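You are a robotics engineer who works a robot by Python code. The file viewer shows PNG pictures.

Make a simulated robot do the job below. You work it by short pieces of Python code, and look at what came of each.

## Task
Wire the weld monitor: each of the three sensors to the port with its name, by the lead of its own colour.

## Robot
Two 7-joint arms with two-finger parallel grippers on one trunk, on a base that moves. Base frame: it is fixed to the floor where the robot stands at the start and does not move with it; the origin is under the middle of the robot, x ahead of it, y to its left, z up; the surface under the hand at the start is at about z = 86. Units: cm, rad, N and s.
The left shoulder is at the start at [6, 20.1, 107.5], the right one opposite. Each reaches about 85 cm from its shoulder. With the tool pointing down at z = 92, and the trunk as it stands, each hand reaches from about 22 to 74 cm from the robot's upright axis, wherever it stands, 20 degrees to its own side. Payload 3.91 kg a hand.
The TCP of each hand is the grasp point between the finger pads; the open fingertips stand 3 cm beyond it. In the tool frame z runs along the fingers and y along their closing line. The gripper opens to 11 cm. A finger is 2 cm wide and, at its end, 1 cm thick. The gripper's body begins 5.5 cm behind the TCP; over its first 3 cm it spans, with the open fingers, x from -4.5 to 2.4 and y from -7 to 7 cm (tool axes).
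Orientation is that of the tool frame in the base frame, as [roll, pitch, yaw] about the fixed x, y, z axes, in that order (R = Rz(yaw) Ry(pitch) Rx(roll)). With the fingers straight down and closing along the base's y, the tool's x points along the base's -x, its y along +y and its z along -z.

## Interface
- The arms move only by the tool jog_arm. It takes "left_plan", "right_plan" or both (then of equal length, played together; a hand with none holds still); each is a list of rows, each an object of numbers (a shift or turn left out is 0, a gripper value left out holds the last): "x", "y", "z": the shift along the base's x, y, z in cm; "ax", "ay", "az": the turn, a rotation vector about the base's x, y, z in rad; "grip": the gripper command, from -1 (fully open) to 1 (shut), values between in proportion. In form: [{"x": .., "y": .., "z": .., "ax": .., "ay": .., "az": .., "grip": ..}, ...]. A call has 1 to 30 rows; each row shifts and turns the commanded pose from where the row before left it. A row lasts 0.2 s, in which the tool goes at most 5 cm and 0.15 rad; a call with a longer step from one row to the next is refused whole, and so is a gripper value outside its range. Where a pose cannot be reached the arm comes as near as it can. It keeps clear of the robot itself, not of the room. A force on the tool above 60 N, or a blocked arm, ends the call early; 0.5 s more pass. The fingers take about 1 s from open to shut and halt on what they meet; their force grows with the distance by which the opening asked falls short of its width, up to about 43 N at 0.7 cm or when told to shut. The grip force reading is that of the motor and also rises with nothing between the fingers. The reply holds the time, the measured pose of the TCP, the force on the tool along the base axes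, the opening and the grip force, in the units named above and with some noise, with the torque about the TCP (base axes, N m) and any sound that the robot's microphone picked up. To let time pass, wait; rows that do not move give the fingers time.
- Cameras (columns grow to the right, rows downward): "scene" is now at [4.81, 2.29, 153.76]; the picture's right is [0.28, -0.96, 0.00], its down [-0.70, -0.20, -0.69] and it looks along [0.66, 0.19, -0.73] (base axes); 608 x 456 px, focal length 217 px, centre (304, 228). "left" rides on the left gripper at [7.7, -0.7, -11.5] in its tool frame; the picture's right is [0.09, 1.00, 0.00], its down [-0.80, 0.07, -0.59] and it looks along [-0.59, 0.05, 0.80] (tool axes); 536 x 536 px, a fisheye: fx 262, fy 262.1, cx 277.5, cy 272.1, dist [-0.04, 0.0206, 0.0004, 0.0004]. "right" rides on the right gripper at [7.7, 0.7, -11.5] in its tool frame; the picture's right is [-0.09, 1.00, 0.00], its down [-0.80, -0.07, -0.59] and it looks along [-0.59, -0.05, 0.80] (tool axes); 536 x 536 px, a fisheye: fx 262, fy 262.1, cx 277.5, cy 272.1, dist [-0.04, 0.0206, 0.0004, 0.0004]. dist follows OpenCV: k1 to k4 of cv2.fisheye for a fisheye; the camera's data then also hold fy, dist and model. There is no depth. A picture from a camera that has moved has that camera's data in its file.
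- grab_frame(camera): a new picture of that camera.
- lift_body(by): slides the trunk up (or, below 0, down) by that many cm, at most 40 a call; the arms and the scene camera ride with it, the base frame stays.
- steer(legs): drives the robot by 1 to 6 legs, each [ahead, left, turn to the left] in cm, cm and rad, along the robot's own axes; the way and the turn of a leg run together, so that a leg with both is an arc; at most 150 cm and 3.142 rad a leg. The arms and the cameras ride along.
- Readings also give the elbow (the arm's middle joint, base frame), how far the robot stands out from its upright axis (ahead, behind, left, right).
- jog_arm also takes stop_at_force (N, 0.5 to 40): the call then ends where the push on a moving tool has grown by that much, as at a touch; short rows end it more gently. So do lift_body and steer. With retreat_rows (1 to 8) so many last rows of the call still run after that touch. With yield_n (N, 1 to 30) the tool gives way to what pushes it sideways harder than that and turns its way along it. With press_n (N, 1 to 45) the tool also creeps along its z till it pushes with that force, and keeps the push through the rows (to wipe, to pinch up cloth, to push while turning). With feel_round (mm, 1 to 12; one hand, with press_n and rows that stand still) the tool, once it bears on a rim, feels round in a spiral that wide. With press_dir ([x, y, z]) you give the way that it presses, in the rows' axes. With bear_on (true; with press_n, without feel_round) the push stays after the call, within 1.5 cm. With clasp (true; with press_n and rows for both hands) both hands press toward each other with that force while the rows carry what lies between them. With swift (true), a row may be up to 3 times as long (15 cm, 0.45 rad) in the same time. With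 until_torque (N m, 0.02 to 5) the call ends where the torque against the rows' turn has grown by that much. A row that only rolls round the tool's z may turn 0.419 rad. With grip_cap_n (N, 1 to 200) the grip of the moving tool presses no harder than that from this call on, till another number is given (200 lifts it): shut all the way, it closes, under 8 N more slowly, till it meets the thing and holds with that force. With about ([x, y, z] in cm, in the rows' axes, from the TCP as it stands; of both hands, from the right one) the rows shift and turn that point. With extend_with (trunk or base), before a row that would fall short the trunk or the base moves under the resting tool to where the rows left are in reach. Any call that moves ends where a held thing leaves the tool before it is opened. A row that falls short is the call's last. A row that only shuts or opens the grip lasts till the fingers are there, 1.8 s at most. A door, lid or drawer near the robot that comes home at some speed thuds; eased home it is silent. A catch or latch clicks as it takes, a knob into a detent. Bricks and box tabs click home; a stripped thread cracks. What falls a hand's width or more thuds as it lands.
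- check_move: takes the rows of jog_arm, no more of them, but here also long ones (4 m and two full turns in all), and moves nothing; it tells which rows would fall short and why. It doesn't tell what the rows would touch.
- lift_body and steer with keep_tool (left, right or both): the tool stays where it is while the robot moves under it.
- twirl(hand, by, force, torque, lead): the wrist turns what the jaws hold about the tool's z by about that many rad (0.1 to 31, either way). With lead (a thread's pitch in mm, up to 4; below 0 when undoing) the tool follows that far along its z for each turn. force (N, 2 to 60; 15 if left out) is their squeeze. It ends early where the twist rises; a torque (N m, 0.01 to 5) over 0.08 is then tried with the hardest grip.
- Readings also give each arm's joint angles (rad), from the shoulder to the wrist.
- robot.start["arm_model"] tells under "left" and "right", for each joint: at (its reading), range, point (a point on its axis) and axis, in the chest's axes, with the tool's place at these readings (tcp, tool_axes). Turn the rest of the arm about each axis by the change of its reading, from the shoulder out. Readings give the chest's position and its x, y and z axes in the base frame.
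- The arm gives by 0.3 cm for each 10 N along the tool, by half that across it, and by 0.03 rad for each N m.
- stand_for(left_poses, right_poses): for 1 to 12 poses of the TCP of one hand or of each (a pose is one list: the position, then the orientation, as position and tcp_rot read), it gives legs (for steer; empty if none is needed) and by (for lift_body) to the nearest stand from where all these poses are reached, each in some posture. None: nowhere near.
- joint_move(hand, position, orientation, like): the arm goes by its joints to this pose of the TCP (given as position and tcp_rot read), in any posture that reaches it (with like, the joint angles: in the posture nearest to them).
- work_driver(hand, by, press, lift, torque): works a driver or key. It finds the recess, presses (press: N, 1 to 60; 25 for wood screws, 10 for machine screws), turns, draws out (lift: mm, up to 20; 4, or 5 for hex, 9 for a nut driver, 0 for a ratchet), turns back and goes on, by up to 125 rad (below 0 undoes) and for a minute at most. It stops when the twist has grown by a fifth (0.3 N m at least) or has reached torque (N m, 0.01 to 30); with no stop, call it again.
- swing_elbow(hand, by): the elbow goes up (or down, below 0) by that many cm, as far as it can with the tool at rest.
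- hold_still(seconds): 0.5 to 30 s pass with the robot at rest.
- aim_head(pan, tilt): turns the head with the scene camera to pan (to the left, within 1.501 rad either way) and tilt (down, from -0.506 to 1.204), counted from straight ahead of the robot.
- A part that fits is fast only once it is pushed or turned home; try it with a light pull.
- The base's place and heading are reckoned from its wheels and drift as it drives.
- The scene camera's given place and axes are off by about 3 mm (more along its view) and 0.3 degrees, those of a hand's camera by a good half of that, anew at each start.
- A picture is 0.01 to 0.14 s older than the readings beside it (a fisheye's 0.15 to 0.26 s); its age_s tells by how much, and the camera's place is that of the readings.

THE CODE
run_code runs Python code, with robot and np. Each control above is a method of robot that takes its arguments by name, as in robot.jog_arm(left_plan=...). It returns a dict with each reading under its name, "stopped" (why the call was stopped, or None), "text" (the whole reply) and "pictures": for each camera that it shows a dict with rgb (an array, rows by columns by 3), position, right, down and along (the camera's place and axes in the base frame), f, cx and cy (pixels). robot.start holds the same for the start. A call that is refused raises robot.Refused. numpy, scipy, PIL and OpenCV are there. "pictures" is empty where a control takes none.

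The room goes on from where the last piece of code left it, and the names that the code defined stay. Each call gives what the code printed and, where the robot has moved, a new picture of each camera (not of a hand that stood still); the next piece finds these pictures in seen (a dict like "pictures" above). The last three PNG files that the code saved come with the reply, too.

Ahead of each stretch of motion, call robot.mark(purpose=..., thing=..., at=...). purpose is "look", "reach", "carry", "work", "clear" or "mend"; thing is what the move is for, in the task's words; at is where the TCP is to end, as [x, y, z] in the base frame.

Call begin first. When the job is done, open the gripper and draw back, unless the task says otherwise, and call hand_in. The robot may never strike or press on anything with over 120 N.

Request:
begin()

```text
The code runs in /workdir/runs/start0.
clock: 0.0
left_position: [29.69, 23.33, 132.41]
left_tcp_rot: [-3.141, -0.001, 3.139]
left_contact_force: [0.1, -0.2, -0.5]
left_torque: [0.0, 0.02, -0.04]
left_grip_width: 11.01
left_gripper_force: 0.1
left_joint angles: [0.937, -0.253, 1.066, 1.321, -0.138, 1.981, 0.059]
left_elbow: [1.13, 24.84, 140.49]
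right_position: [30.72, -2.41, 130.76]
right_tcp_rot: [3.14, 0.003, -3.139]
right_contact_force: [-0.5, 0.1, -0.3]
right_torque: [0.0, 0.03, 0.02]
right_grip_width: 11.01
right_gripper_force: 0.0
right_joint angles: [-1.328, 0.305, -0.592, 1.222, -0.093, 1.899, 0.717]
right_elbow: [8.45, -22.0, 141.3]
trunk travel left (down, up): [-51.9, 7.1]
robot x, y, heading: [0.22, -0.04, 0.002]
stands out: [36.0, 28.7, 30.6, 29.6]
chest position: [0.16, 0.02, 107.42]
chest axes: [[1.0, 0.0, -0.0008], [0.0, 1.0, -0.0004], [0.0008, 0.0004, 1.0]]
head pan, tilt: [0.283, 0.813]
at 0 s; pictures: scene, right, left
```

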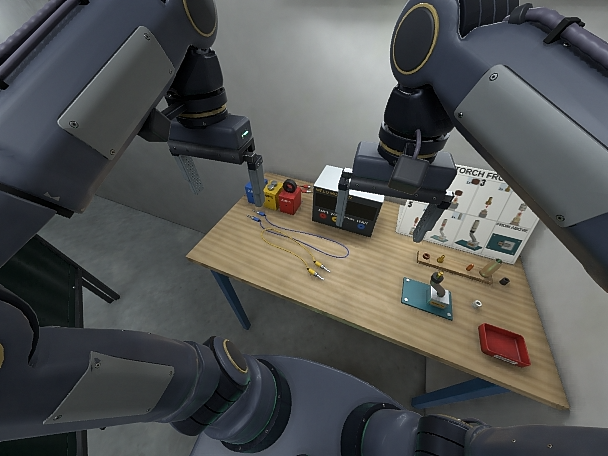

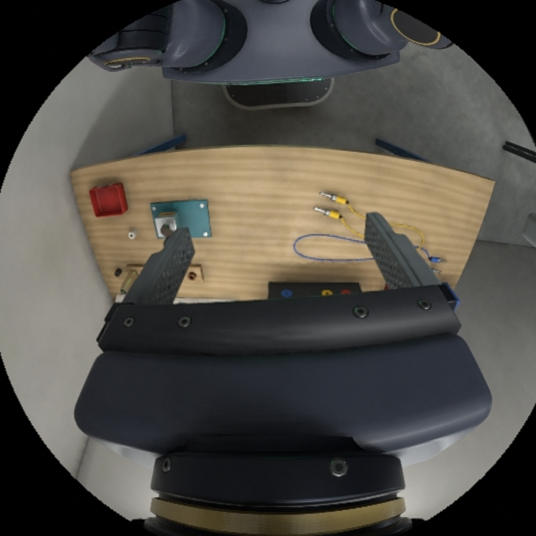

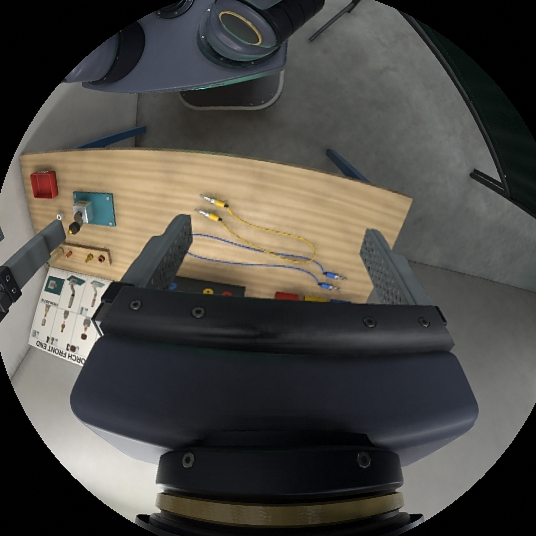

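```python
from PIL import Image
import cv2, json
print(robot.start.keys())
for k,v in robot.start['pictures'].items():
    print(k,{a:(b if a!='rgb' else b.shape) for a,b in v.items()})
print(json.dumps(robot.start['arm_model'],default=str))
def crop(p,box,s,name):
    im=Image.fromarray(p['rgb']).crop(box); im=im.resize((int(im.width*s),int(im.height*s)),Image.LANCZOS); im.save(name)
P0=robot.start['pictures']
crop(P0['scene'],(220,150,420,300),6,'a.png')
crop(P0['left'],(160,170,400,320),5,'b.png')
crop(P0['right'],(250,170,490,320),5,'c.png')
```

```text
dict_keys(['stopped', 'text', 'clock', 'left_position', 'left_tcp_rot', 'left_contact_force', 'left_torque', 'left_grip_width', 'left_gripper_force', 'left_joint angles', 'left_elbow', 'right_position', 'right_tcp_rot', 'right_contact_force', 'right_torque', 'right_grip_width', 'right_gripper_force', 'right_joint angles', 'right_elbow', 'trunk travel left (down, up)', 'robot x, y, heading', 'stands out', 'chest position', 'chest axes', 'head pan, tilt', 'pictures', 'arm_model'])
scene {'position': array([  4.81,   2.29, 153.76]), 'right': array([ 2.796e-01, -9.601e-01,  1.000e-04]), 'down': array([-0.6985, -0.2035, -0.686 ]), 'along': array([ 0.6587,  0.1917, -0.7276]), 'f': 217.0, 'cx': 304.0, 'cy': 228.0, 'age_s': 0.039, 'rgb': (456, 608, 3)}
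right {'position': array([ 23.12,  -1.68, 142.07]), 'right': array([0.0849, 0.9963, 0.0015]), 'down': array([ 0.8003, -0.0691,  0.5955]), 'along': array([ 0.5934, -0.0494, -0.8033]), 'f': 262.0, 'cx': 277.5, 'cy': 272.1, 'fy': 262.1, 'dist': array([-0.04  ,  0.0206,  0.0004,  0.0004]), 'model': 'fisheye', 'age_s': 0.161, 'rgb': (536, 536, 3)}
left {'position': array([ 22.03,  22.78, 143.91]), 'right': array([-8.810e-02,  9.961e-01, -8.000e-04]), 'down': array([0.8018, 0.0714, 0.5934]), 'along': array([ 0.5911,  0.0517, -0.805 ]), 'f': 262.0, 'cx': 277.5, 'cy': 272.1, 'fy': 262.1, 'dist': array([-0.04  ,  0.0206,  0.0004,  0.0004]), 'model': 'fisheye', 'age_s': 0.226, 'rgb': (536, 536, 3)}
{"left": {"at": [0.93637, -0.25272, 1.06692, 1.32174, -0.1384, 1.9806, 0.05917], "range": [[-2.25147, 2.25147], [-1.46608, 2.05949], [-2.56563, 2.56563], [0.03491, 2.6529], [-2.86234, 2.86234], [-2.00713, 2.00713], [-3.00197, 3.00197]], "point": [[5.92, 14.59, -15.09], [5.91, 20.1, 0.03], [4.4, 21.54, 9.96], [0.88, 24.91, 33.11], [10.01, 24.37, 37.1], [29.43, 23.21, 45.57], [29.44, 23.22, 38.57]], "axis": [[-0.0008, 0.3425, 0.9395], [-0.8053, 0.5568, -0.2037], [0.149, -0.1424, -0.9785], [0.1137, 0.9855, -0.1261], [-0.9152, 0.0545, -0.3993], [0.0592, 0.9982, 0.0004], [-0.0009, -0.0004, 1.0]], "slides": [false, false, false, false, false, false, false], "tcp": [29.45, 23.22, 25.07], "tool_axes": [[-1.0, 0.0002, -0.0009], [0.0002, 1.0, 0.0004], [0.0009, 0.0004, -1.0]]}, "right": {"at": [-1.32837, 0.30491, -0.59097, 1.22225, -0.0932, 1.89909, 0.71768], "range": [[-2.25147, 2.25147], [-1.46608, 2.05949], [-2.56563, 2.56563], [0.03491, 2.6529], [-2.86234, 2.86234], [-2.00713, 2.00713], [-3.00197, 3.00197]], "point": [[5.92, -14.66, -15.1], [5.91, -20.18, 0.02], [6.64, -20.73, 10.12], [8.32, -22.0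, 33.68], [15.42, -15.78, 36.94], [30.52, -2.57, 43.85], [30.54, -2.55, 36.85]], "axis": [[0.0008, 0.3433, -0.9393], [-0.9708, 0.2255, 0.0816], [0.0713, -0.0538, 0.996], [-0.6786, 0.7292, 0.0879], [0.7114, 0.6228, 0.3257], [-0.6587, 0.7524, -0.0001], [0.0027, 0.0022, -1.0]], "slides": [false, false, false, false, false, false, false], "tcp": [30.57, -2.52, 23.35], "tool_axes": [[-1.0, -0.0014, -0.0027], [-0.0014, 1.0, 0.0022], [0.0027, 0.0022, -1.0]]}}
at 0 s; pictures: a.png, b.png, c.png
```

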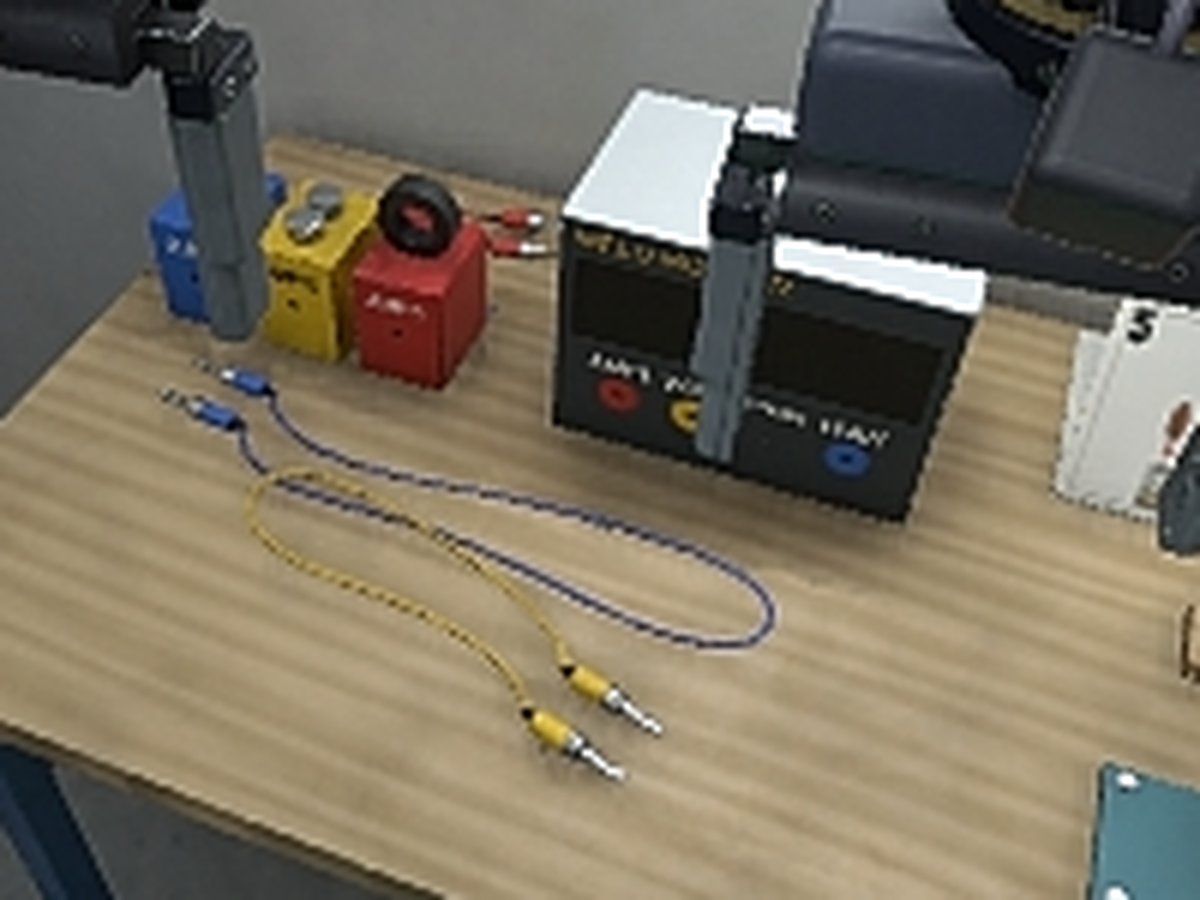

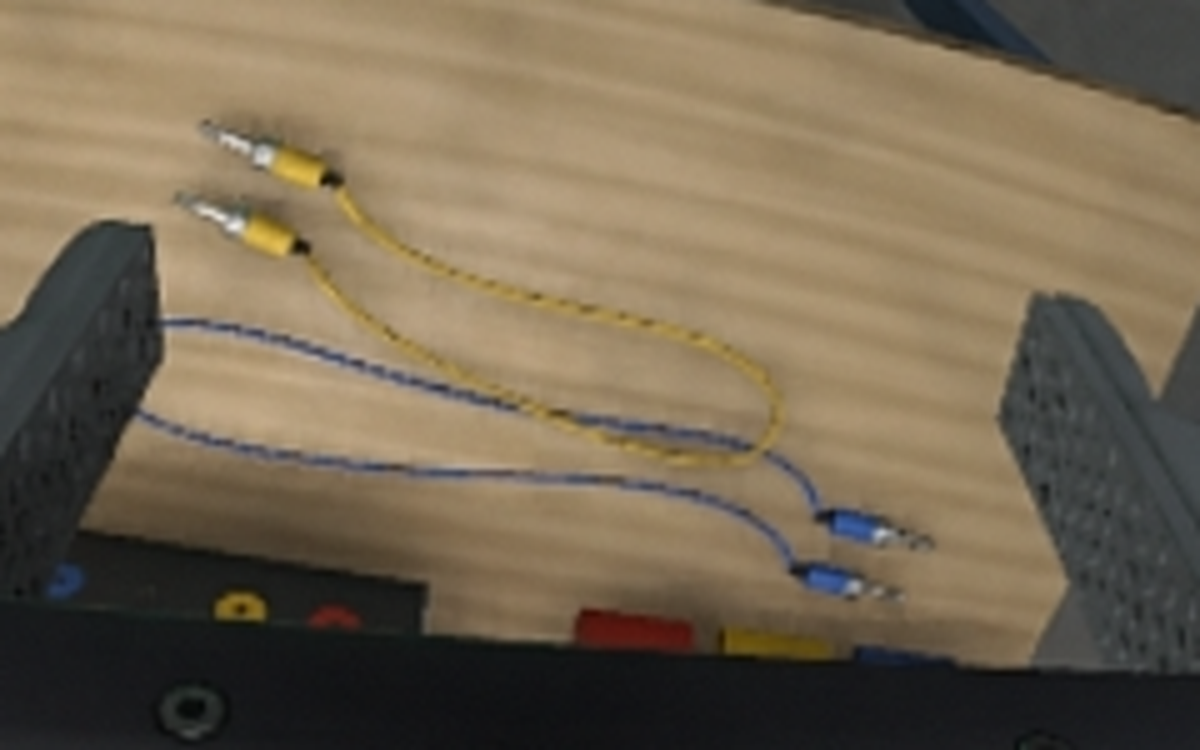

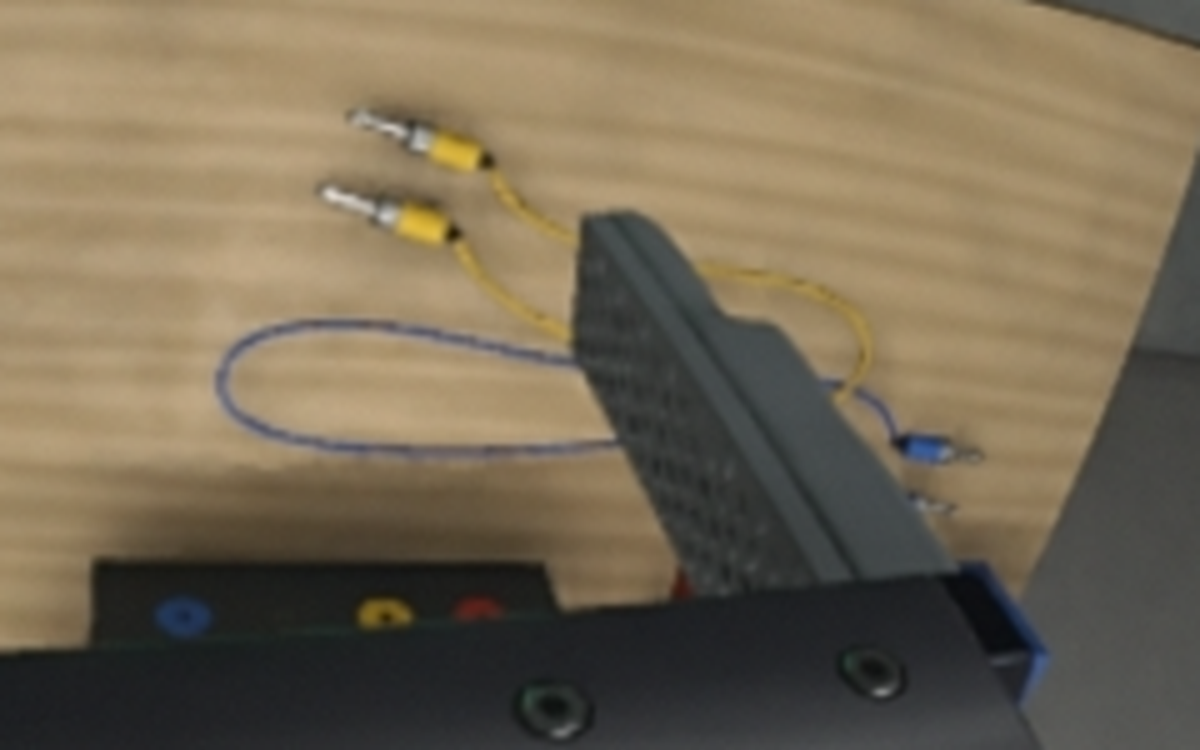

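```python
from scipy.spatial.transform import Rotation as Rot
np.set_printoptions(precision=2,suppress=True,linewidth=150)
def ray(p,u,v):
    if p.get('model')=='fisheye':
        K=np.array([[p['f'],0,p['cx']],[0,p['fy'],p['cy']],[0,0,1.]])
        xd=(u-p['cx'])/p['f']; yd=(v-p['cy'])/p['fy']; td=np.hypot(xd,yd); k=p['dist']
        t=td
        for i in range(20):
            fv=t*(1+k[0]*t**2+k[1]*t**4+k[2]*t**6+k[3]*t**8)-td
            t-=fv/(1+3*k[0]*t**2+5*k[1]*t**4+7*k[2]*t**6+9*k[3]*t**8)
        s=np.sin(t)/max(td,1e-9)
        d=p['right']*xd*s+p['down']*yd*s+p['along']*np.cos(t)
    else:
        d=p['right']*(u-p['cx'])/p['f']+p['down']*(v-p['cy'])/p['f']+p['along']
    return np.array(p['position'],float),d/np.linalg.norm(d)
def proj(p,X):
    X=np.asarray(X,float); d=X-p['position']
    x=d@p['right'];y=d@p['down'];z=d@p['along']
    if p.get('model')=='fisheye':
        r=np.hypot(x,y);t=np.arctan2(r,z);k=p['dist']
        td=t*(1+k[0]*t**2+k[1]*t**4+k[2]*t**6+k[3]*t**8)
        r=np.maximum(r,1e-9)
        return np.stack([p['cx']+p['f']*td*x/r,p['cy']+p['fy']*td*y/r],-1)
    return np.stack([p['cx']+p['f']*x/z,p['cy']+p['f']*y/z],-1)
def onz(p,u,v,z):
    o,d=ray(p,u,v); return o+d*(z-o[2])/d[2]
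def onplane(p,u,v,pt,n):
    o,d=ray(p,u,v); return o+d*((np.array(pt)-o)@n)/(d@n)
def tri(*obs):
    A=np.zeros((3,3));b=np.zeros(3);rs=[]
    for p,u,v in obs:
        o,d=ray(p,u,v);M=np.eye(3)-np.outer(d,d);A+=M;b+=M@o;rs.append((o,M))
    X=np.linalg.solve(A,b)
    return X,np.array([np.linalg.norm(M@(X-o)) for o,M in rs])
S=P0['scene'];L=P0['left'];R=P0['right']
def a(u,v): return (S,220+u/6-.5,150+v/6-.5)
def b(u,v): return (L,160+u/5-.5,170+v/5-.5)
def c(u,v): return (R,250+u/5-.5,170+v/5-.5)
print('y1 body',tri(a(552,729),b(298,166),c(457,151)))
print('y2 body',tri(a(590,682),b(268,233),c(423,223)))
print('y1 tip',tri(a(625,777),b(203,125),c(350,115)))
print('y2 tip',tri(a(661,730),b(178,197),c(320,189)))
print('b1 body',tri(a(214,411),b(854,526),c(928,449)))
print('b2 body',tri(a(251,381),b(828,579)))
print('blue port',tri(a(846,458),b(62,579),c(183,616)))
print('yel port',tri(a(690,414),b(240,608),c(385,616)))
print('red port',tri(a(618,393),b(335,625),c(479,615)))
print('mon corner L',tri(a(555,425),b(428,583),c(546,563)))
print('mon corner R',tri(a(905,520),c(93,562)))
for n,q in dict(redL=(362,372),redR=(440,388),yelL=(268,346),yelR=(335,362),bluL=(172,318),rp1=(515,218),rp2=(505,248),tc=(270,137),t2=(0,720)).items():
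    print(n,onz(*a(*q),86))
def avgpic(cam,n=8):
    ps=[robot.grab_frame(camera=cam)['pictures'][cam] for i in range(n)]
    p=dict(ps[-1]); p['rgb']=np.mean([q['rgb'] for q in ps],0).round().astype(np.uint8); return p
S1=avgpic('scene')
crop(S1,(235,160,335,235),12,'a.png')
crop(S1,(300,160,400,245),12,'b.png')
crop(S1,(0,0,608,456),2,'c.png')
```

```text
y1 body (array([44.56, 11.08, 88.15]), array([0.47, 0.2 , 0.44]))
y2 body (array([47.99,  9.6 , 88.45]), array([0.61, 0.25, 0.56]))
y1 tip (array([42.86,  6.35, 87.69]), array([0.54, 0.26, 0.5 ]))
y2 tip (array([46.49,  4.96, 87.66]), array([0.55, 0.2 , 0.6 ]))
b1 body (array([62.37, 40.45, 88.86]), array([0.85, 0.25, 0.67]))
b2 body (array([65.07, 39.15, 90.36]), array([0.43, 0.43]))
blue port (array([68.06, -2.81, 91.2 ]), array([0.64, 0.19, 0.58]))
yel port (array([68.64,  7.76, 91.72]), array([0.75, 0.22, 0.63]))
red port (array([69.52, 12.95, 91.41]), array([0.81, 0.18, 0.72]))
mon corner L (array([69.76, 17.6 , 87.02]), array([0.63, 0.23, 0.48]))
mon corner R (array([60.05, -6.52, 95.69]), array([0.38, 0.38]))
redL [73.09 33.8  86.  ]
redR [73.06 27.46 86.  ]
yelL [73.87 41.97 86.  ]
yelR [73.59 36.22 86.  ]
bluL [74.86 50.74 86.  ]
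rp1 [95.58 27.98 86.  ]
rp2 [91.21 27.62 86.  ]
tc [101.48  53.72  86.  ]
t2 [37.65 43.84 86.  ]
at 0 s; pictures: a.png, b.png, c.png
```

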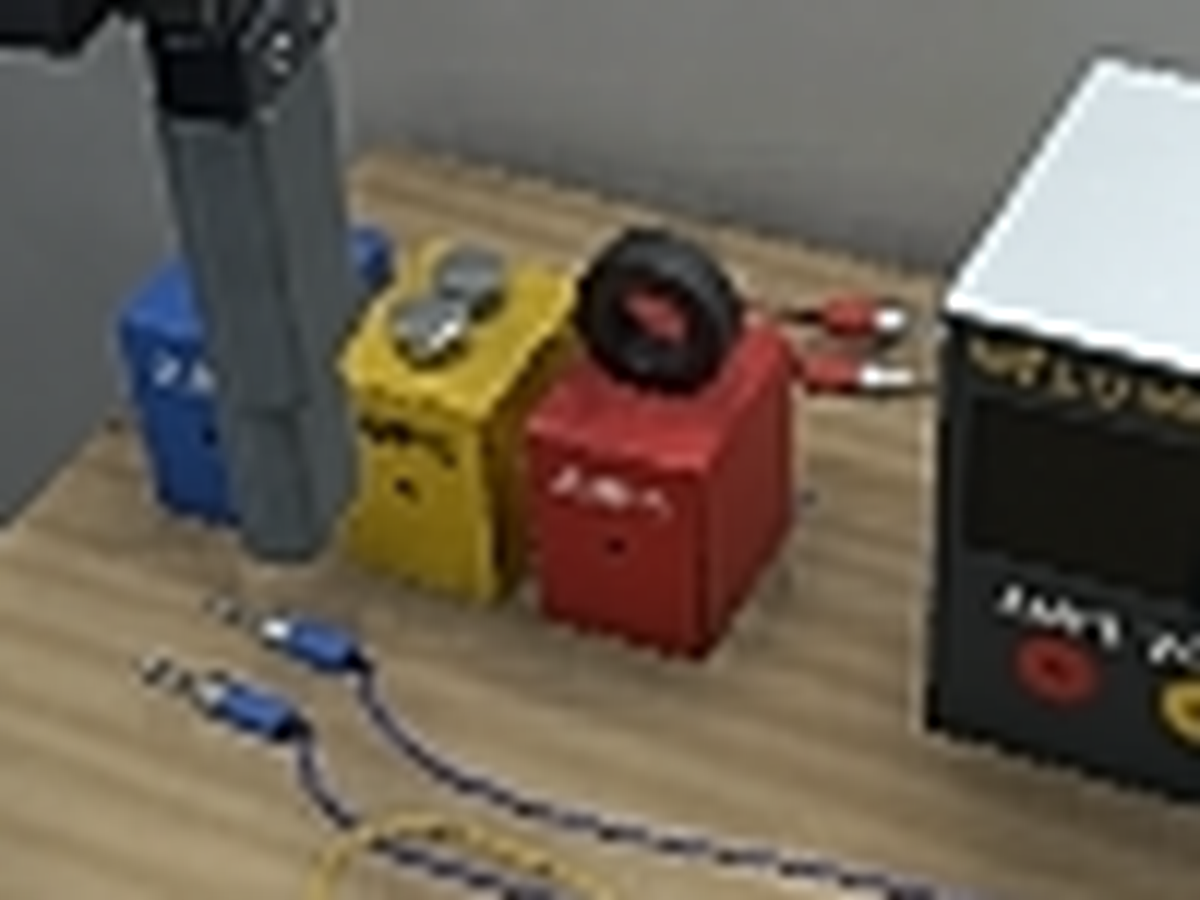

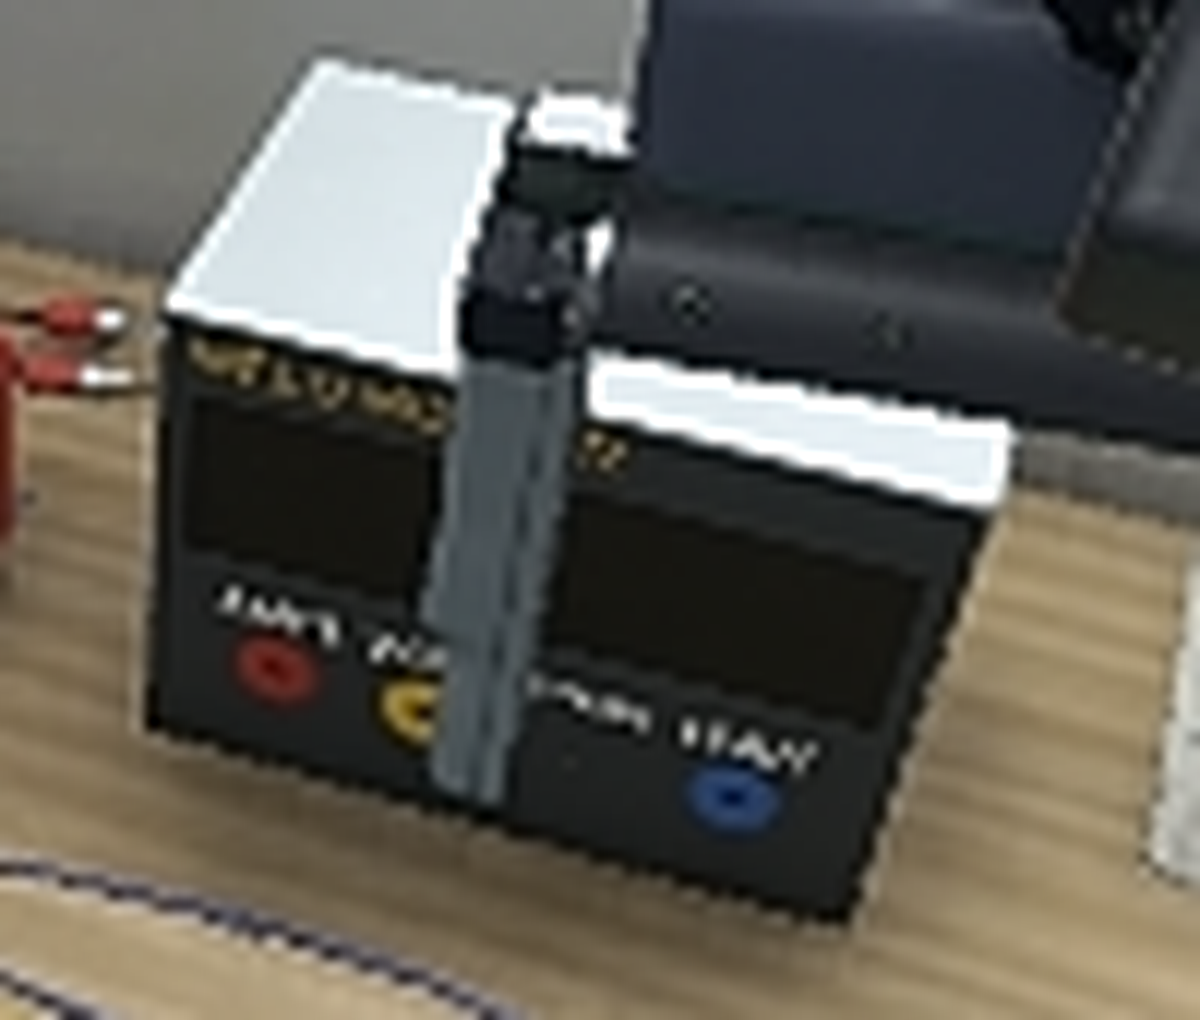

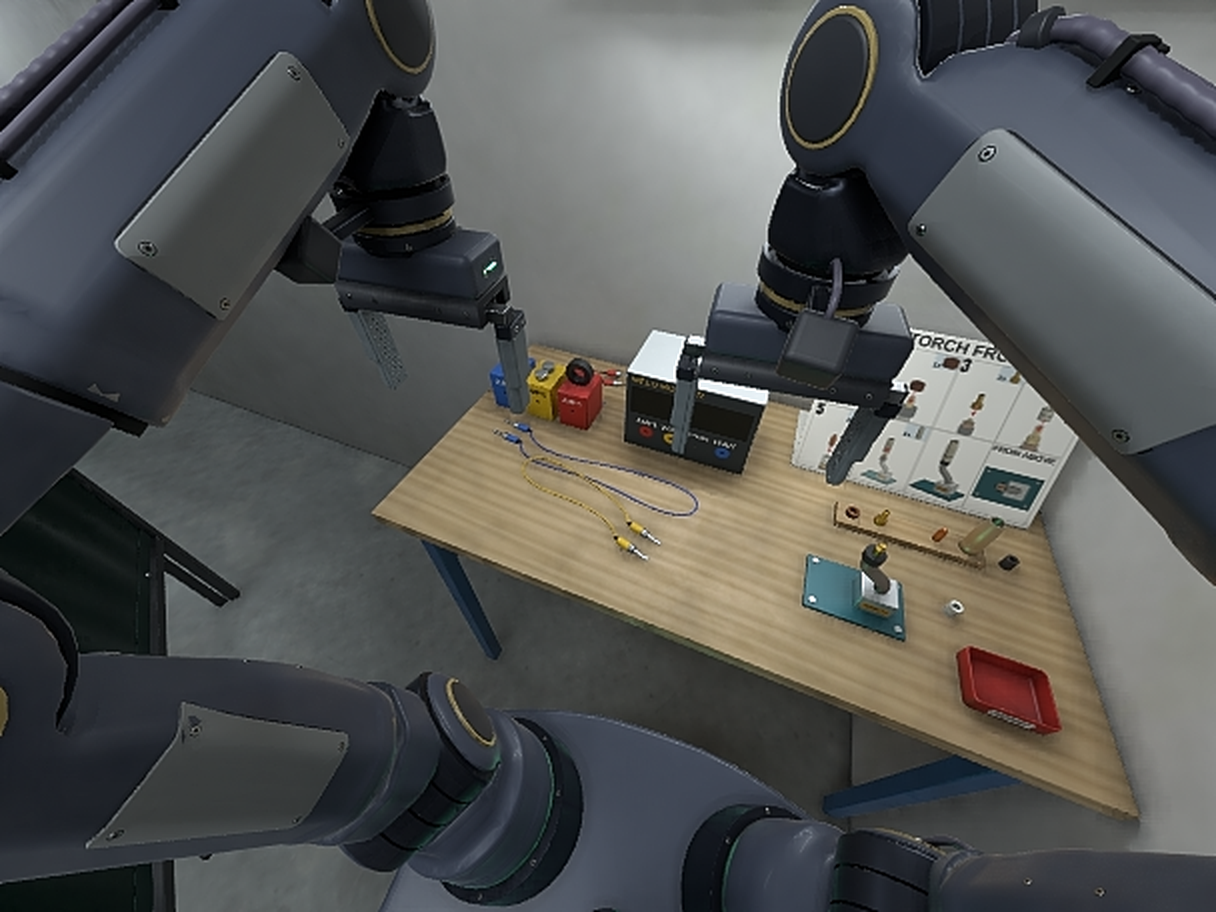

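```python
L1=avgpic('left');R1=avgpic('right')
crop(L1,(0,0,450,240),2.8,'a.png')
crop(R1,(50,0,500,240),2.8,'b.png')
def Rtool(yaw,tilt):
    # plug axis along heading yaw; fingers lean toward the plug's tip by tilt
    z=np.array([np.sin(tilt),0,-np.cos(tilt)]);y=np.array([0,1.,0]);x=np.cross(y,z)
    return Rot.from_euler('z',yaw).as_matrix()@np.stack([x,y,z],1)
def rpy(Rm): return [float(v) for v in Rot.from_matrix(Rm).as_euler('xyz')]
d=np.radians
for tl in (20,30):
  for x in (90,94):
    r=robot.stand_for(left_poses=[[x,29,89.5]+rpy(Rtool(d(-90),d(tl)))]); print(tl,x,r['text'])
```

```text
20 90 legs: [[30.0, 7.5, 0.0], [0.0, 0.0, -0.524]]
by: -20.0
20 94 legs: [[30.0, 15.0, 0.0], [0.0, 0.0, -0.524]]
by: -20.0
30 90 legs: [[30.0, 7.5, 0.0], [0.0, 0.0, -0.524]]
by: -20.0
30 94 legs: [[30.0, 22.5, 0.0], [0.0, 0.0, -0.524]]
by: -20.0
at 0 s; pictures: scene, a.png, b.png
```

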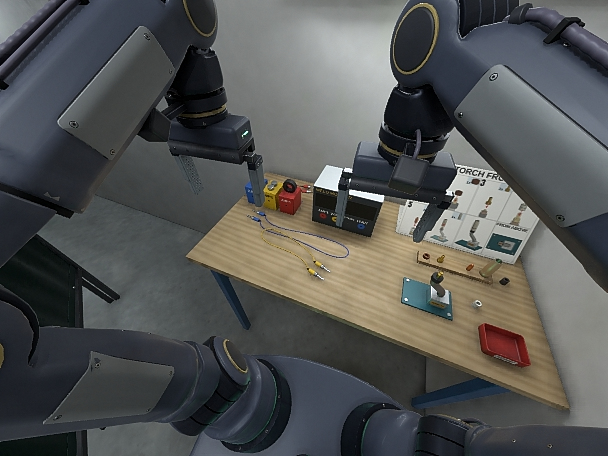

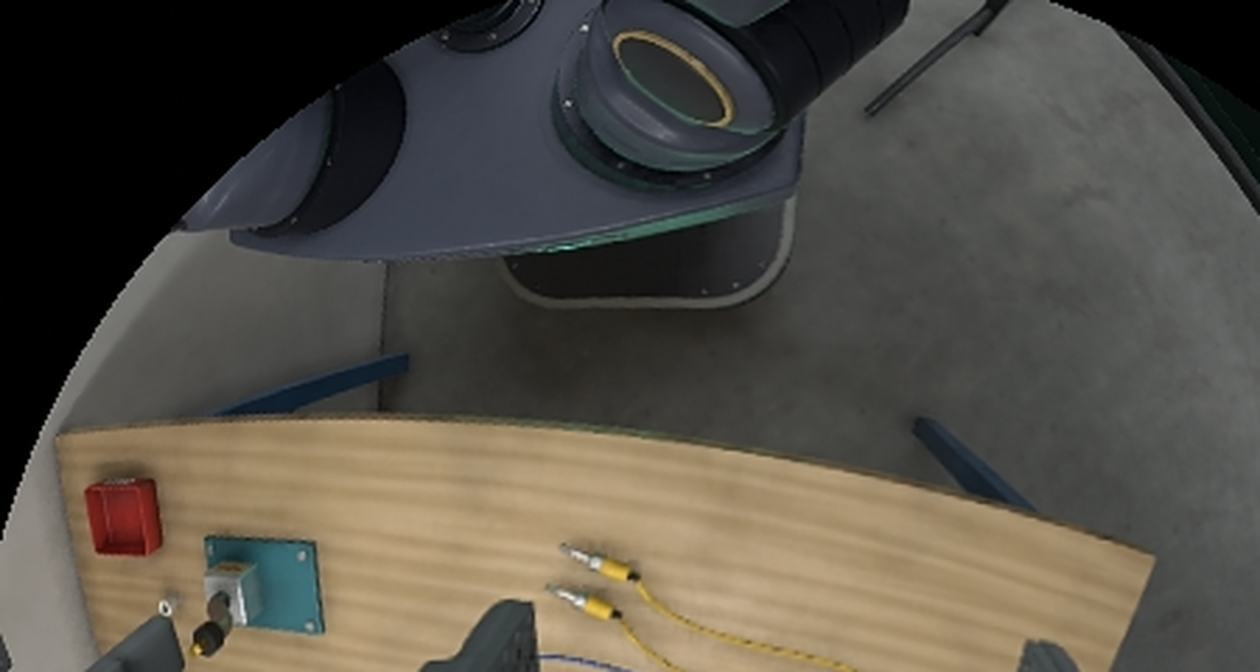

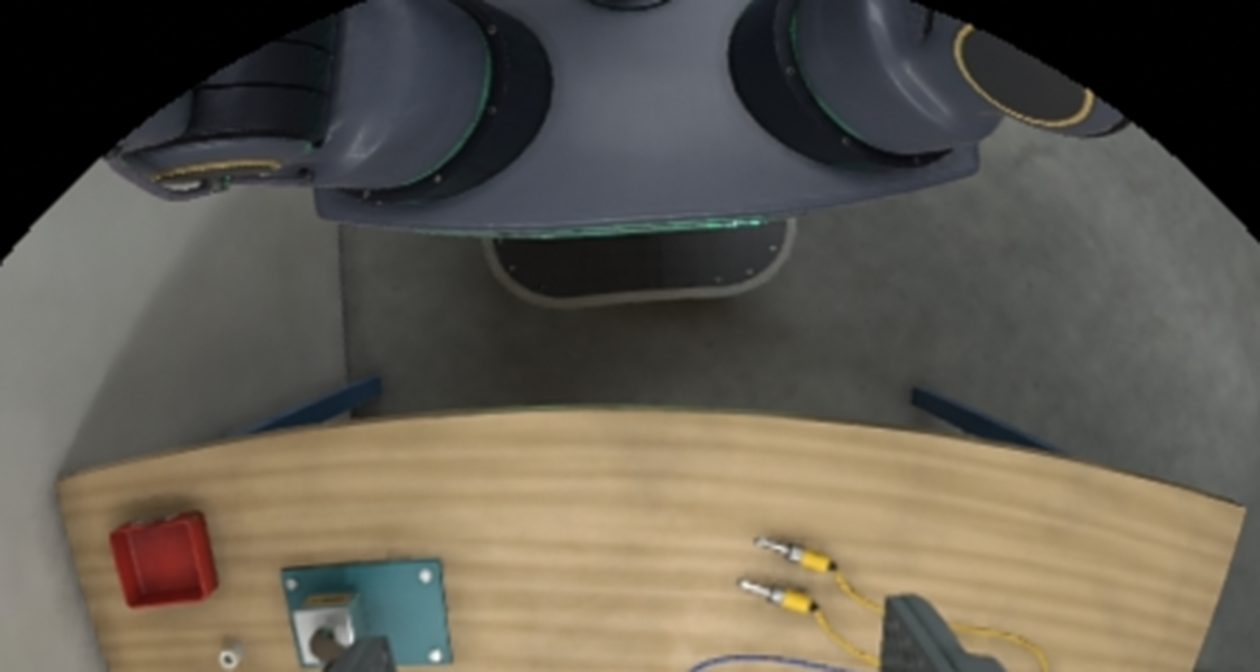

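```python
def la(u,v): return (L1,u/2.8-.5,v/2.8-.5)
def rb(u,v): return (R1,50+u/2.8-.5,v/2.8-.5)
def sc(u,v): return (S1,u/2-.5,v/2-.5)
print('trunk L corner',tri(la(797,188),rb(978,170)))
print('trunk R corner',tri(la(231,241),rb(320,213)))
print('table FL',tri(la(1155,558),rb(1245,507),sc(372,513)),tri(la(1155,558),rb(1245,507)))
print('table FR',tri(la(56,437),rb(58,481),sc(1139,818)))
print('leg L',tri(la(920,422),rb(915,393),sc(495,655)))
print('leg R',tri(la(407,360),rb(379,385),sc(828,805)))
for z in (80,84,88):
    print('front mid',z,onz(*rb(640,229),z),onz(*la(520,255),z))
for z in (10,20,30):
    print('base front',z,onz(*rb(640,304),z),onz(*rb(487,250),z),onz(*rb(797,230),z))
print('screws',tri(la(302,556),rb(425,576),sc(811,599)),tri(la(309,627),rb(435,656),sc(813,565)))
for q in [(372,513),(600,605),(1139,818),(530,347),(780,392)]: print(onz(*sc(*q),86.3))
```

```text
trunk L corner (array([12.68, 23.18, 89.87]), array([0.43, 0.43]))
trunk R corner (array([ 12.56, -22.63,  90.59]), array([0.25, 0.25]))
table FL (array([38.05, 57.74, 87.29]), array([0.06, 0.72, 0.69])) (array([38.3 , 58.89, 85.44]), array([0.24, 0.24]))
table FR (array([ 26.38, -57.11,  86.64]), array([0.24, 0.31, 0.1 ]))
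leg L (array([42.03, 50.95,  5.73]), array([0.18, 1.46, 1.35]))
leg R (array([ 32.3 , -51.13,   4.  ]), array([0.53, 0.64, 0.6 ]))
front mid 80 [16.83 -0.93 80.  ] [17.72  0.41 80.  ]
front mid 84 [17.23 -0.97 84.  ] [17.99  1.81 84.  ]
front mid 88 [17.64 -1.02 88.  ] [18.26  3.21 88.  ]
base front 10 [23.69 -1.26 10.  ] [ 10.11 -26.25  10.  ] [10.66 26.62 10.  ]
base front 20 [23.64 -1.29 20.  ] [ 11.1  -24.39  20.  ] [11.61 24.48 20.  ]
base front 30 [23.6  -1.32 30.  ] [ 12.08 -22.53  30.  ] [12.55 22.33 30.  ]
screws (array([ 43.1 , -20.14,  88.08]), array([0.22, 0.57, 0.41])) (array([ 50.6 , -21.14,  87.42]), array([0.32, 0.45, 0.51]))
[39.18 59.3  86.3 ]
[33.9  12.27 86.3 ]
[ 26.59 -57.48  86.3 ]
[100.42  53.22  86.3 ]
[ 99.12 -14.56  86.3 ]
at 0 s; pictures: none, as the robot has not moved
```

```python
AM=robot.start['arm_model']
def fk(hand,q,pts=False):
    m=AM[hand];T=np.eye(4);P=[]
    for i in range(7):
        ax=np.array(m['axis'][i]);ax=ax/np.linalg.norm(ax);p=np.array(m['point'][i])
        P.append(T[:3,:3]@p+T[:3,3])
        Ri=Rot.from_rotvec(ax*(q[i]-m['at'][i])).as_matrix();Ti=np.eye(4);Ti[:3,:3]=Ri;Ti[:3,3]=p-Ri@p
        T=T@Ti
    pos=T[:3,:3]@np.array(m['tcp'])+T[:3,3];Rm=T[:3,:3]@np.array(m['tool_axes']).T
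    return (pos,Rm,np.array(P)) if pts else (pos,Rm)
q=np.array(AM['left']['at'])
best=max((np.linalg.norm(fk('left',np.r_[q[:3],e,q[4:]],True)[2][5]-np.array(AM['left']['point'][1])),e) for e in np.linspace(0.035,1,50));print('max shoulder-wrist',best)
for n,(p1,p2) in dict(y1=(b(330,180),b(203,125)),y2=(b(302,246),b(178,197)),b1=(b(822,517),b(935,543)),b2=(b(795,569),b(903,597))).items():
    A=onz(*p1,87);B=onz(*p2,87);print(n,A,B,np.linalg.norm(B-A),np.degrees(np.arctan2(*(B-A)[[1,0]])))
for n,(p1,p2) in dict(y1=(a(527,712),a(625,777)),y2=(a(567,669),a(661,730)),b1=(a(240,425),a(163,397)),b2=(a(272,392),a(195,362))).items():
    A=onz(*p1,87);B=onz(*p2,87);print('scene',n,A,B,np.linalg.norm(B-A),np.degrees(np.arctan2(*(B-A)[[1,0]])))
print('red bottom L-cam',onz(*b(580,610),86.3),onz(*b(690,618),86.3),'yel',onz(*b(722,630),86.3),onz(*b(825,638),86.3),'blue',onz(*b(856,648),86.3))
def a2(u,v): return (S1,235+u/12-.5,160+v/12-.5)
n6=np.array([np.cos(d(-6)),np.sin(d(-6)),0])
p0=onz(*a2(700,660),86.3);print(p0,onz(*a2(543,620),86.3))
for nm,qq in dict(redTR=(700,468),redTL=(527,425),redhole=(615,545),yelhole=(404,487),bluehole=(208,436),yelT=(485,420)).items(): print(nm,onplane(*a2(*qq),p0,n6))
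print('red back',onz(*a2(795,525),86.3))
for qq in [(820,315),(850,317),(890,320),(800,370),(830,373),(885,379),(935,388)]: print(onz(*a2(*qq),87))
print('screen feet',onz(S1,118,298,2),onz(S1,75,328,5),onz(*la(868,113),2),'wall',onz(S1,205,232,0),onz(S1,100,197,0))
```

```text
max shoulder-wrist (np.float64(64.99136343262441), np.float64(0.035))
y1 [45.54 12.55 87.  ] [42.94  6.39 87.  ] 6.683603420308475 -112.85341108154128
y2 [49.09 11.15 87.  ] [46.72  4.96 87.  ] 6.62713830227647 -110.92388378936565
b1 [62.96 39.1  87.  ] [64.19 45.99 87.  ] 6.997295193808384 79.93884313608021
b2 [66.69 38.27 87.  ] [68.24 45.06 87.  ] 6.958675227488424 77.18972010133032
scene y1 [46.5  13.17 87.  ] [43.86  6.56 87.  ] 7.119606394660783 -111.80561049728297
scene y2 [50.18 11.64 87.  ] [47.52  5.2  87.  ] 6.966191074944188 -112.41271725275307
scene b1 [64.23 39.85 87.  ] [65.35 46.59 87.  ] 6.826678510927442 80.5091223709176
scene b2 [68.13 39.01 87.  ] [69.58 46.   87.  ] 7.137470424632675 78.28811983614125
red bottom L-cam [71.33 26.52 86.3 ] [71.39 32.96 86.3 ] yel [72.17 34.98 86.3 ] [72.33 41.28 86.3 ] blue [72.99 43.37 86.3 ]
[72.55 27.28 86.3 ] [72.99 33.78 86.3 ]
redTR [72.51 26.9  95.67]
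redTL [73.22 33.67 95.55]
redhole [72.89 30.51 90.94]
yelhole [73.81 39.27 90.95]
bluehole [74.71 47.81 90.81]
yelT [73.4  35.39 95.27]
red back [81.08 26.11 86.3 ]
[93.95 28.87 87.  ]
[94.17 27.58 87.  ]
[94.45 25.87 87.  ]
[89.98 28.57 87.  ]
[90.13 27.3  87.  ]
[90.38 24.97 87.  ]
[90.37 22.8  87.  ]
screen feet [ 35.79 154.05   2.  ] [ 10.76 160.64   5.  ] [-18.74  35.12   2.  ] wall [112.45 132.3    0.  ] [125.84 276.59   0.  ]
at 0 s; pictures: none, as the robot has not moved
```

```python
crop(S1,(130,60,290,220),7,'a.png')
crop(S1,(325,90,485,250),7,'b.png')
crop(L1,(0,170,536,536),2.4,'c.png')
```

```text
at 0 s; pictures: a.png, b.png, c.png
```

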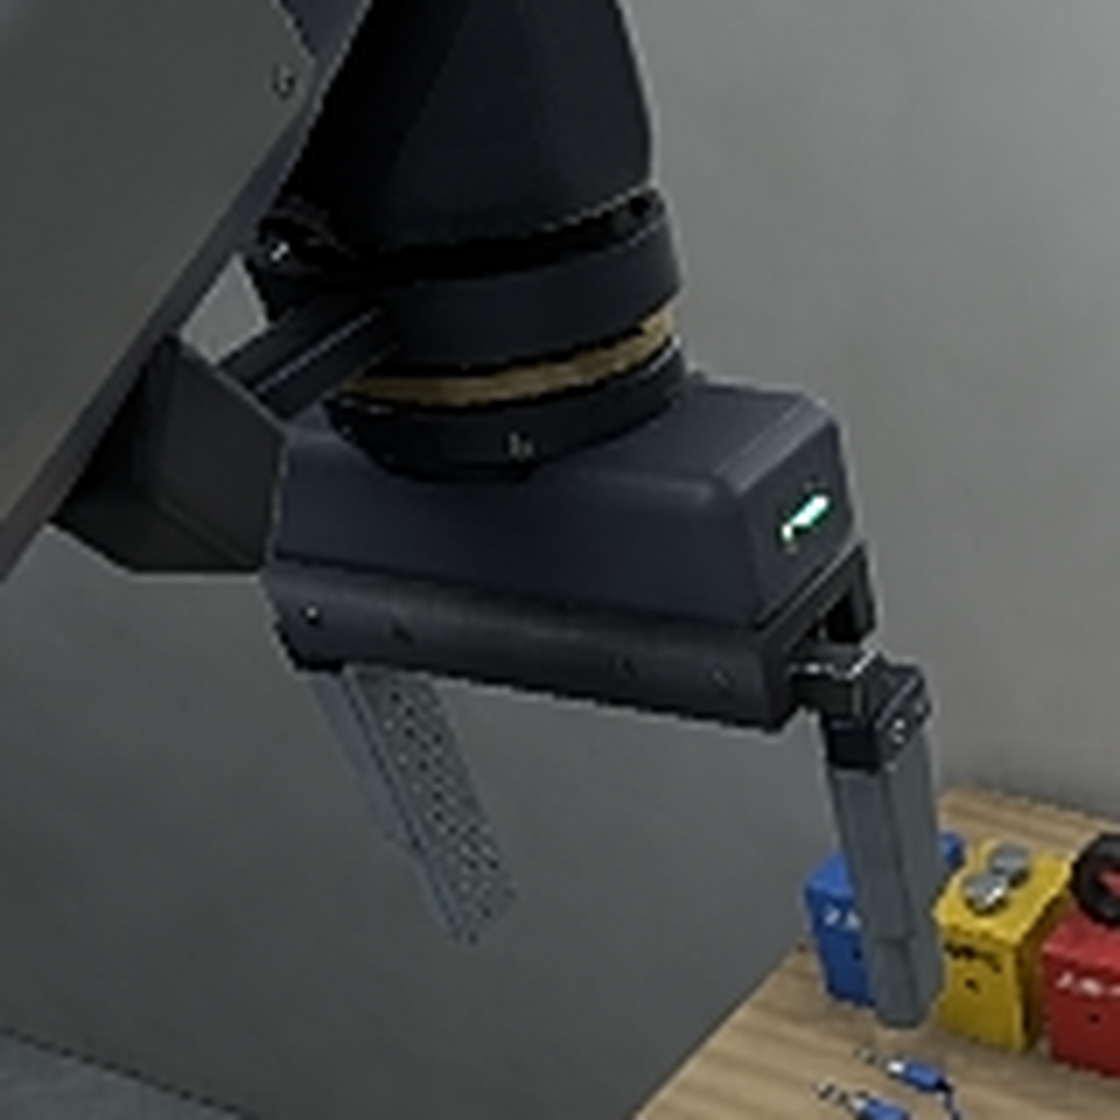

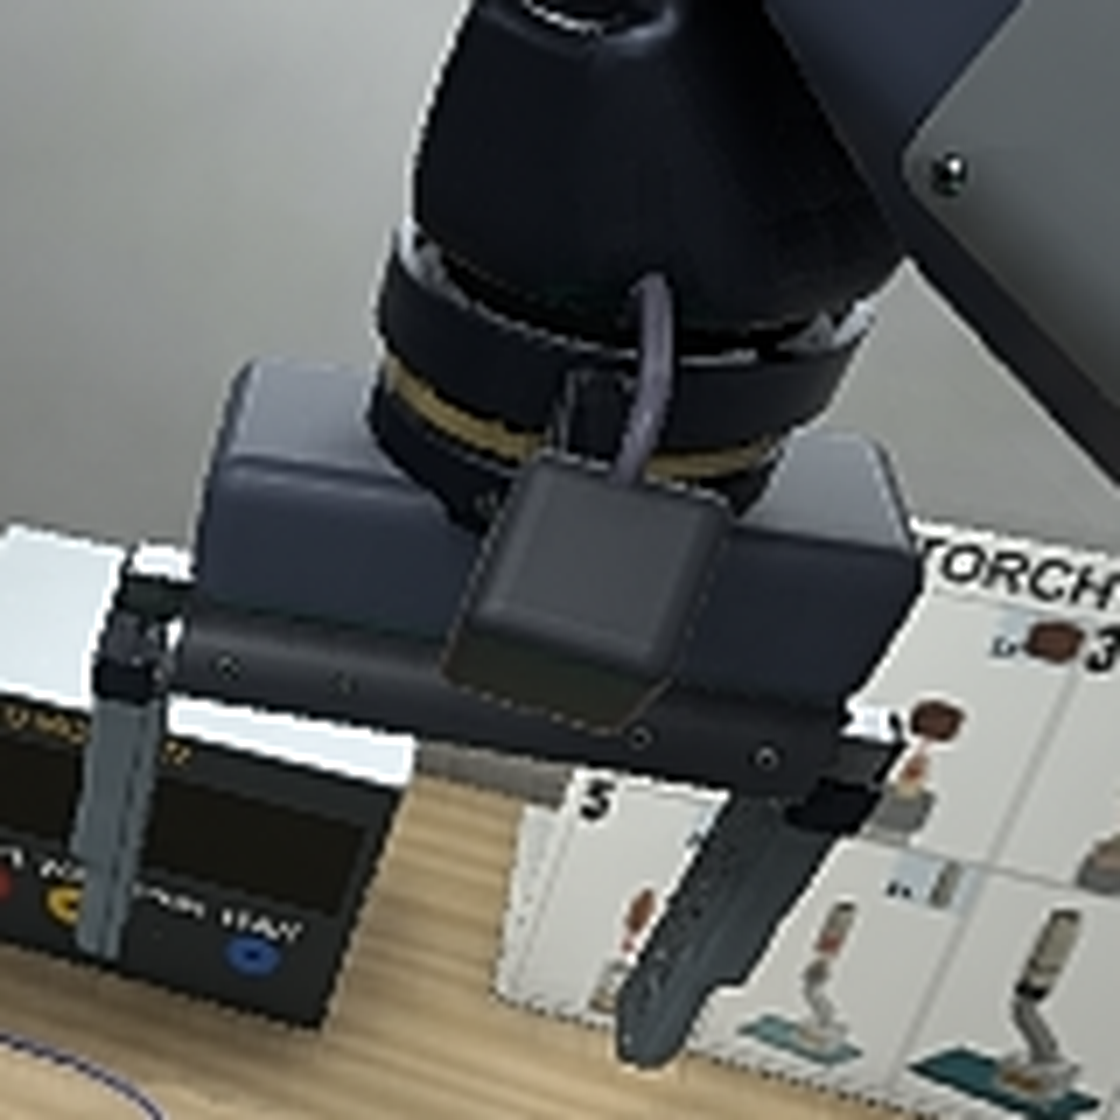

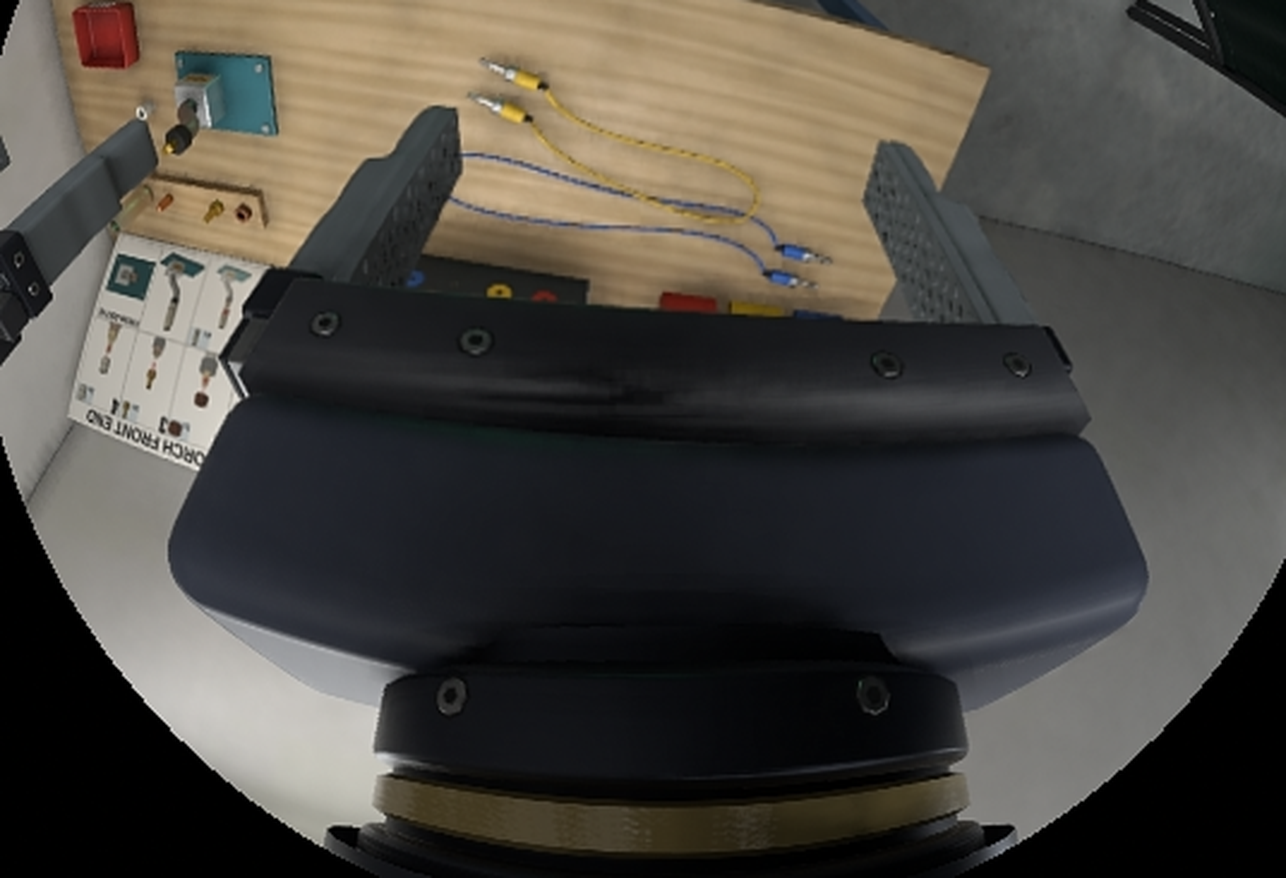

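```python
def pose(r,h='left'): return np.array(r[h+'_position'],float),Rot.from_euler('xyz',r[h+'_tcp_rot']).as_matrix()
def totool(p,pos,Rm):
    q=dict(p);q['position']=Rm.T@(p['position']-pos)
    for k in('right','down','along'): q[k]=Rm.T@p[k]
    return q
Lt=totool(L1,*pose(robot.start));St=totool(S1,*pose(robot.start))
print({k:Lt[k] for k in('position','right','down','along')})
def lc(u,v): return (Lt,u/2.4-.5,170+v/2.4-.5)
def sa(u,v): return (St,130+u/7-.5,60+v/7-.5)
Y=np.array([0,1.,0]);X_=np.array([1.,0,0]);Z=np.array([0,0,1.])
for qq in [(458,108),(463,165),(443,140),(385,285),(418,270)]: print('pad -y',onplane(*lc(*qq),[0,-5.5,0],Y))
for qq in [(880,141),(863,195),(907,310)]: print('pad +y',onplane(*lc(*qq),[0,5.5,0],Y))
for qq in [(295,281),(1040,327),(243,396),(1090,425),(170,560),(1147,580)]: print('body',onplane(*lc(*qq),[2.4,0,0],X_))
for qq in [(770,730),(870,630),(830,400),(750,500)]: print('side',onplane(*sa(*qq),[0,-5.3,0],Y))
for qq in [(470,940),(515,900),(450,935),(345,680),(430,690)]: print('pad from scene',onplane(*sa(*qq),[0,5.5,0],Y))
crop(L1,(140,200,210,300),10,'a.png');crop(L1,(345,215,415,315),10,'b.png')
```

```text
{'position': array([  7.67,  -0.58, -11.49]), 'right': array([0.09, 1.  , 0.  ]), 'down': array([-0.8 ,  0.07, -0.59]), 'along': array([-0.59,  0.05,  0.8 ])}
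pad -y [ 0.86 -5.5   3.21]
pad -y [-0.91 -5.5   3.27]
pad -y [ 0.61 -5.5   1.83]
pad -y [-0.3  -5.5  -2.65]
pad -y [-1.31 -5.5  -0.91]
pad +y [1.27 5.5  2.43]
pad +y [-0.45  5.5   2.54]
pad +y [-0.71  5.5  -1.81]
body [ 2.4  -5.23 -5.76]
body [ 2.4   5.52 -5.68]
body [ 2.4  -5.   -7.83]
body [ 2.4   5.48 -7.59]
body [  2.4   -4.94 -10.04]
body [ 2.4   5.28 -9.93]
side [ 1.94 -5.3  -5.97]
side [-2.46 -5.3  -5.87]
side [ -2.49  -5.3  -10.47]
side [ 0.89 -5.3  -9.94]
pad from scene [0.94 5.5  2.18]
pad from scene [-0.92  5.5   2.27]
pad from scene [1.44 5.5  1.66]
pad from scene [ 1.15  5.5  -4.95]
pad from scene [-0.96  5.5  -3.61]
at 0 s; pictures: a.png, b.png
```

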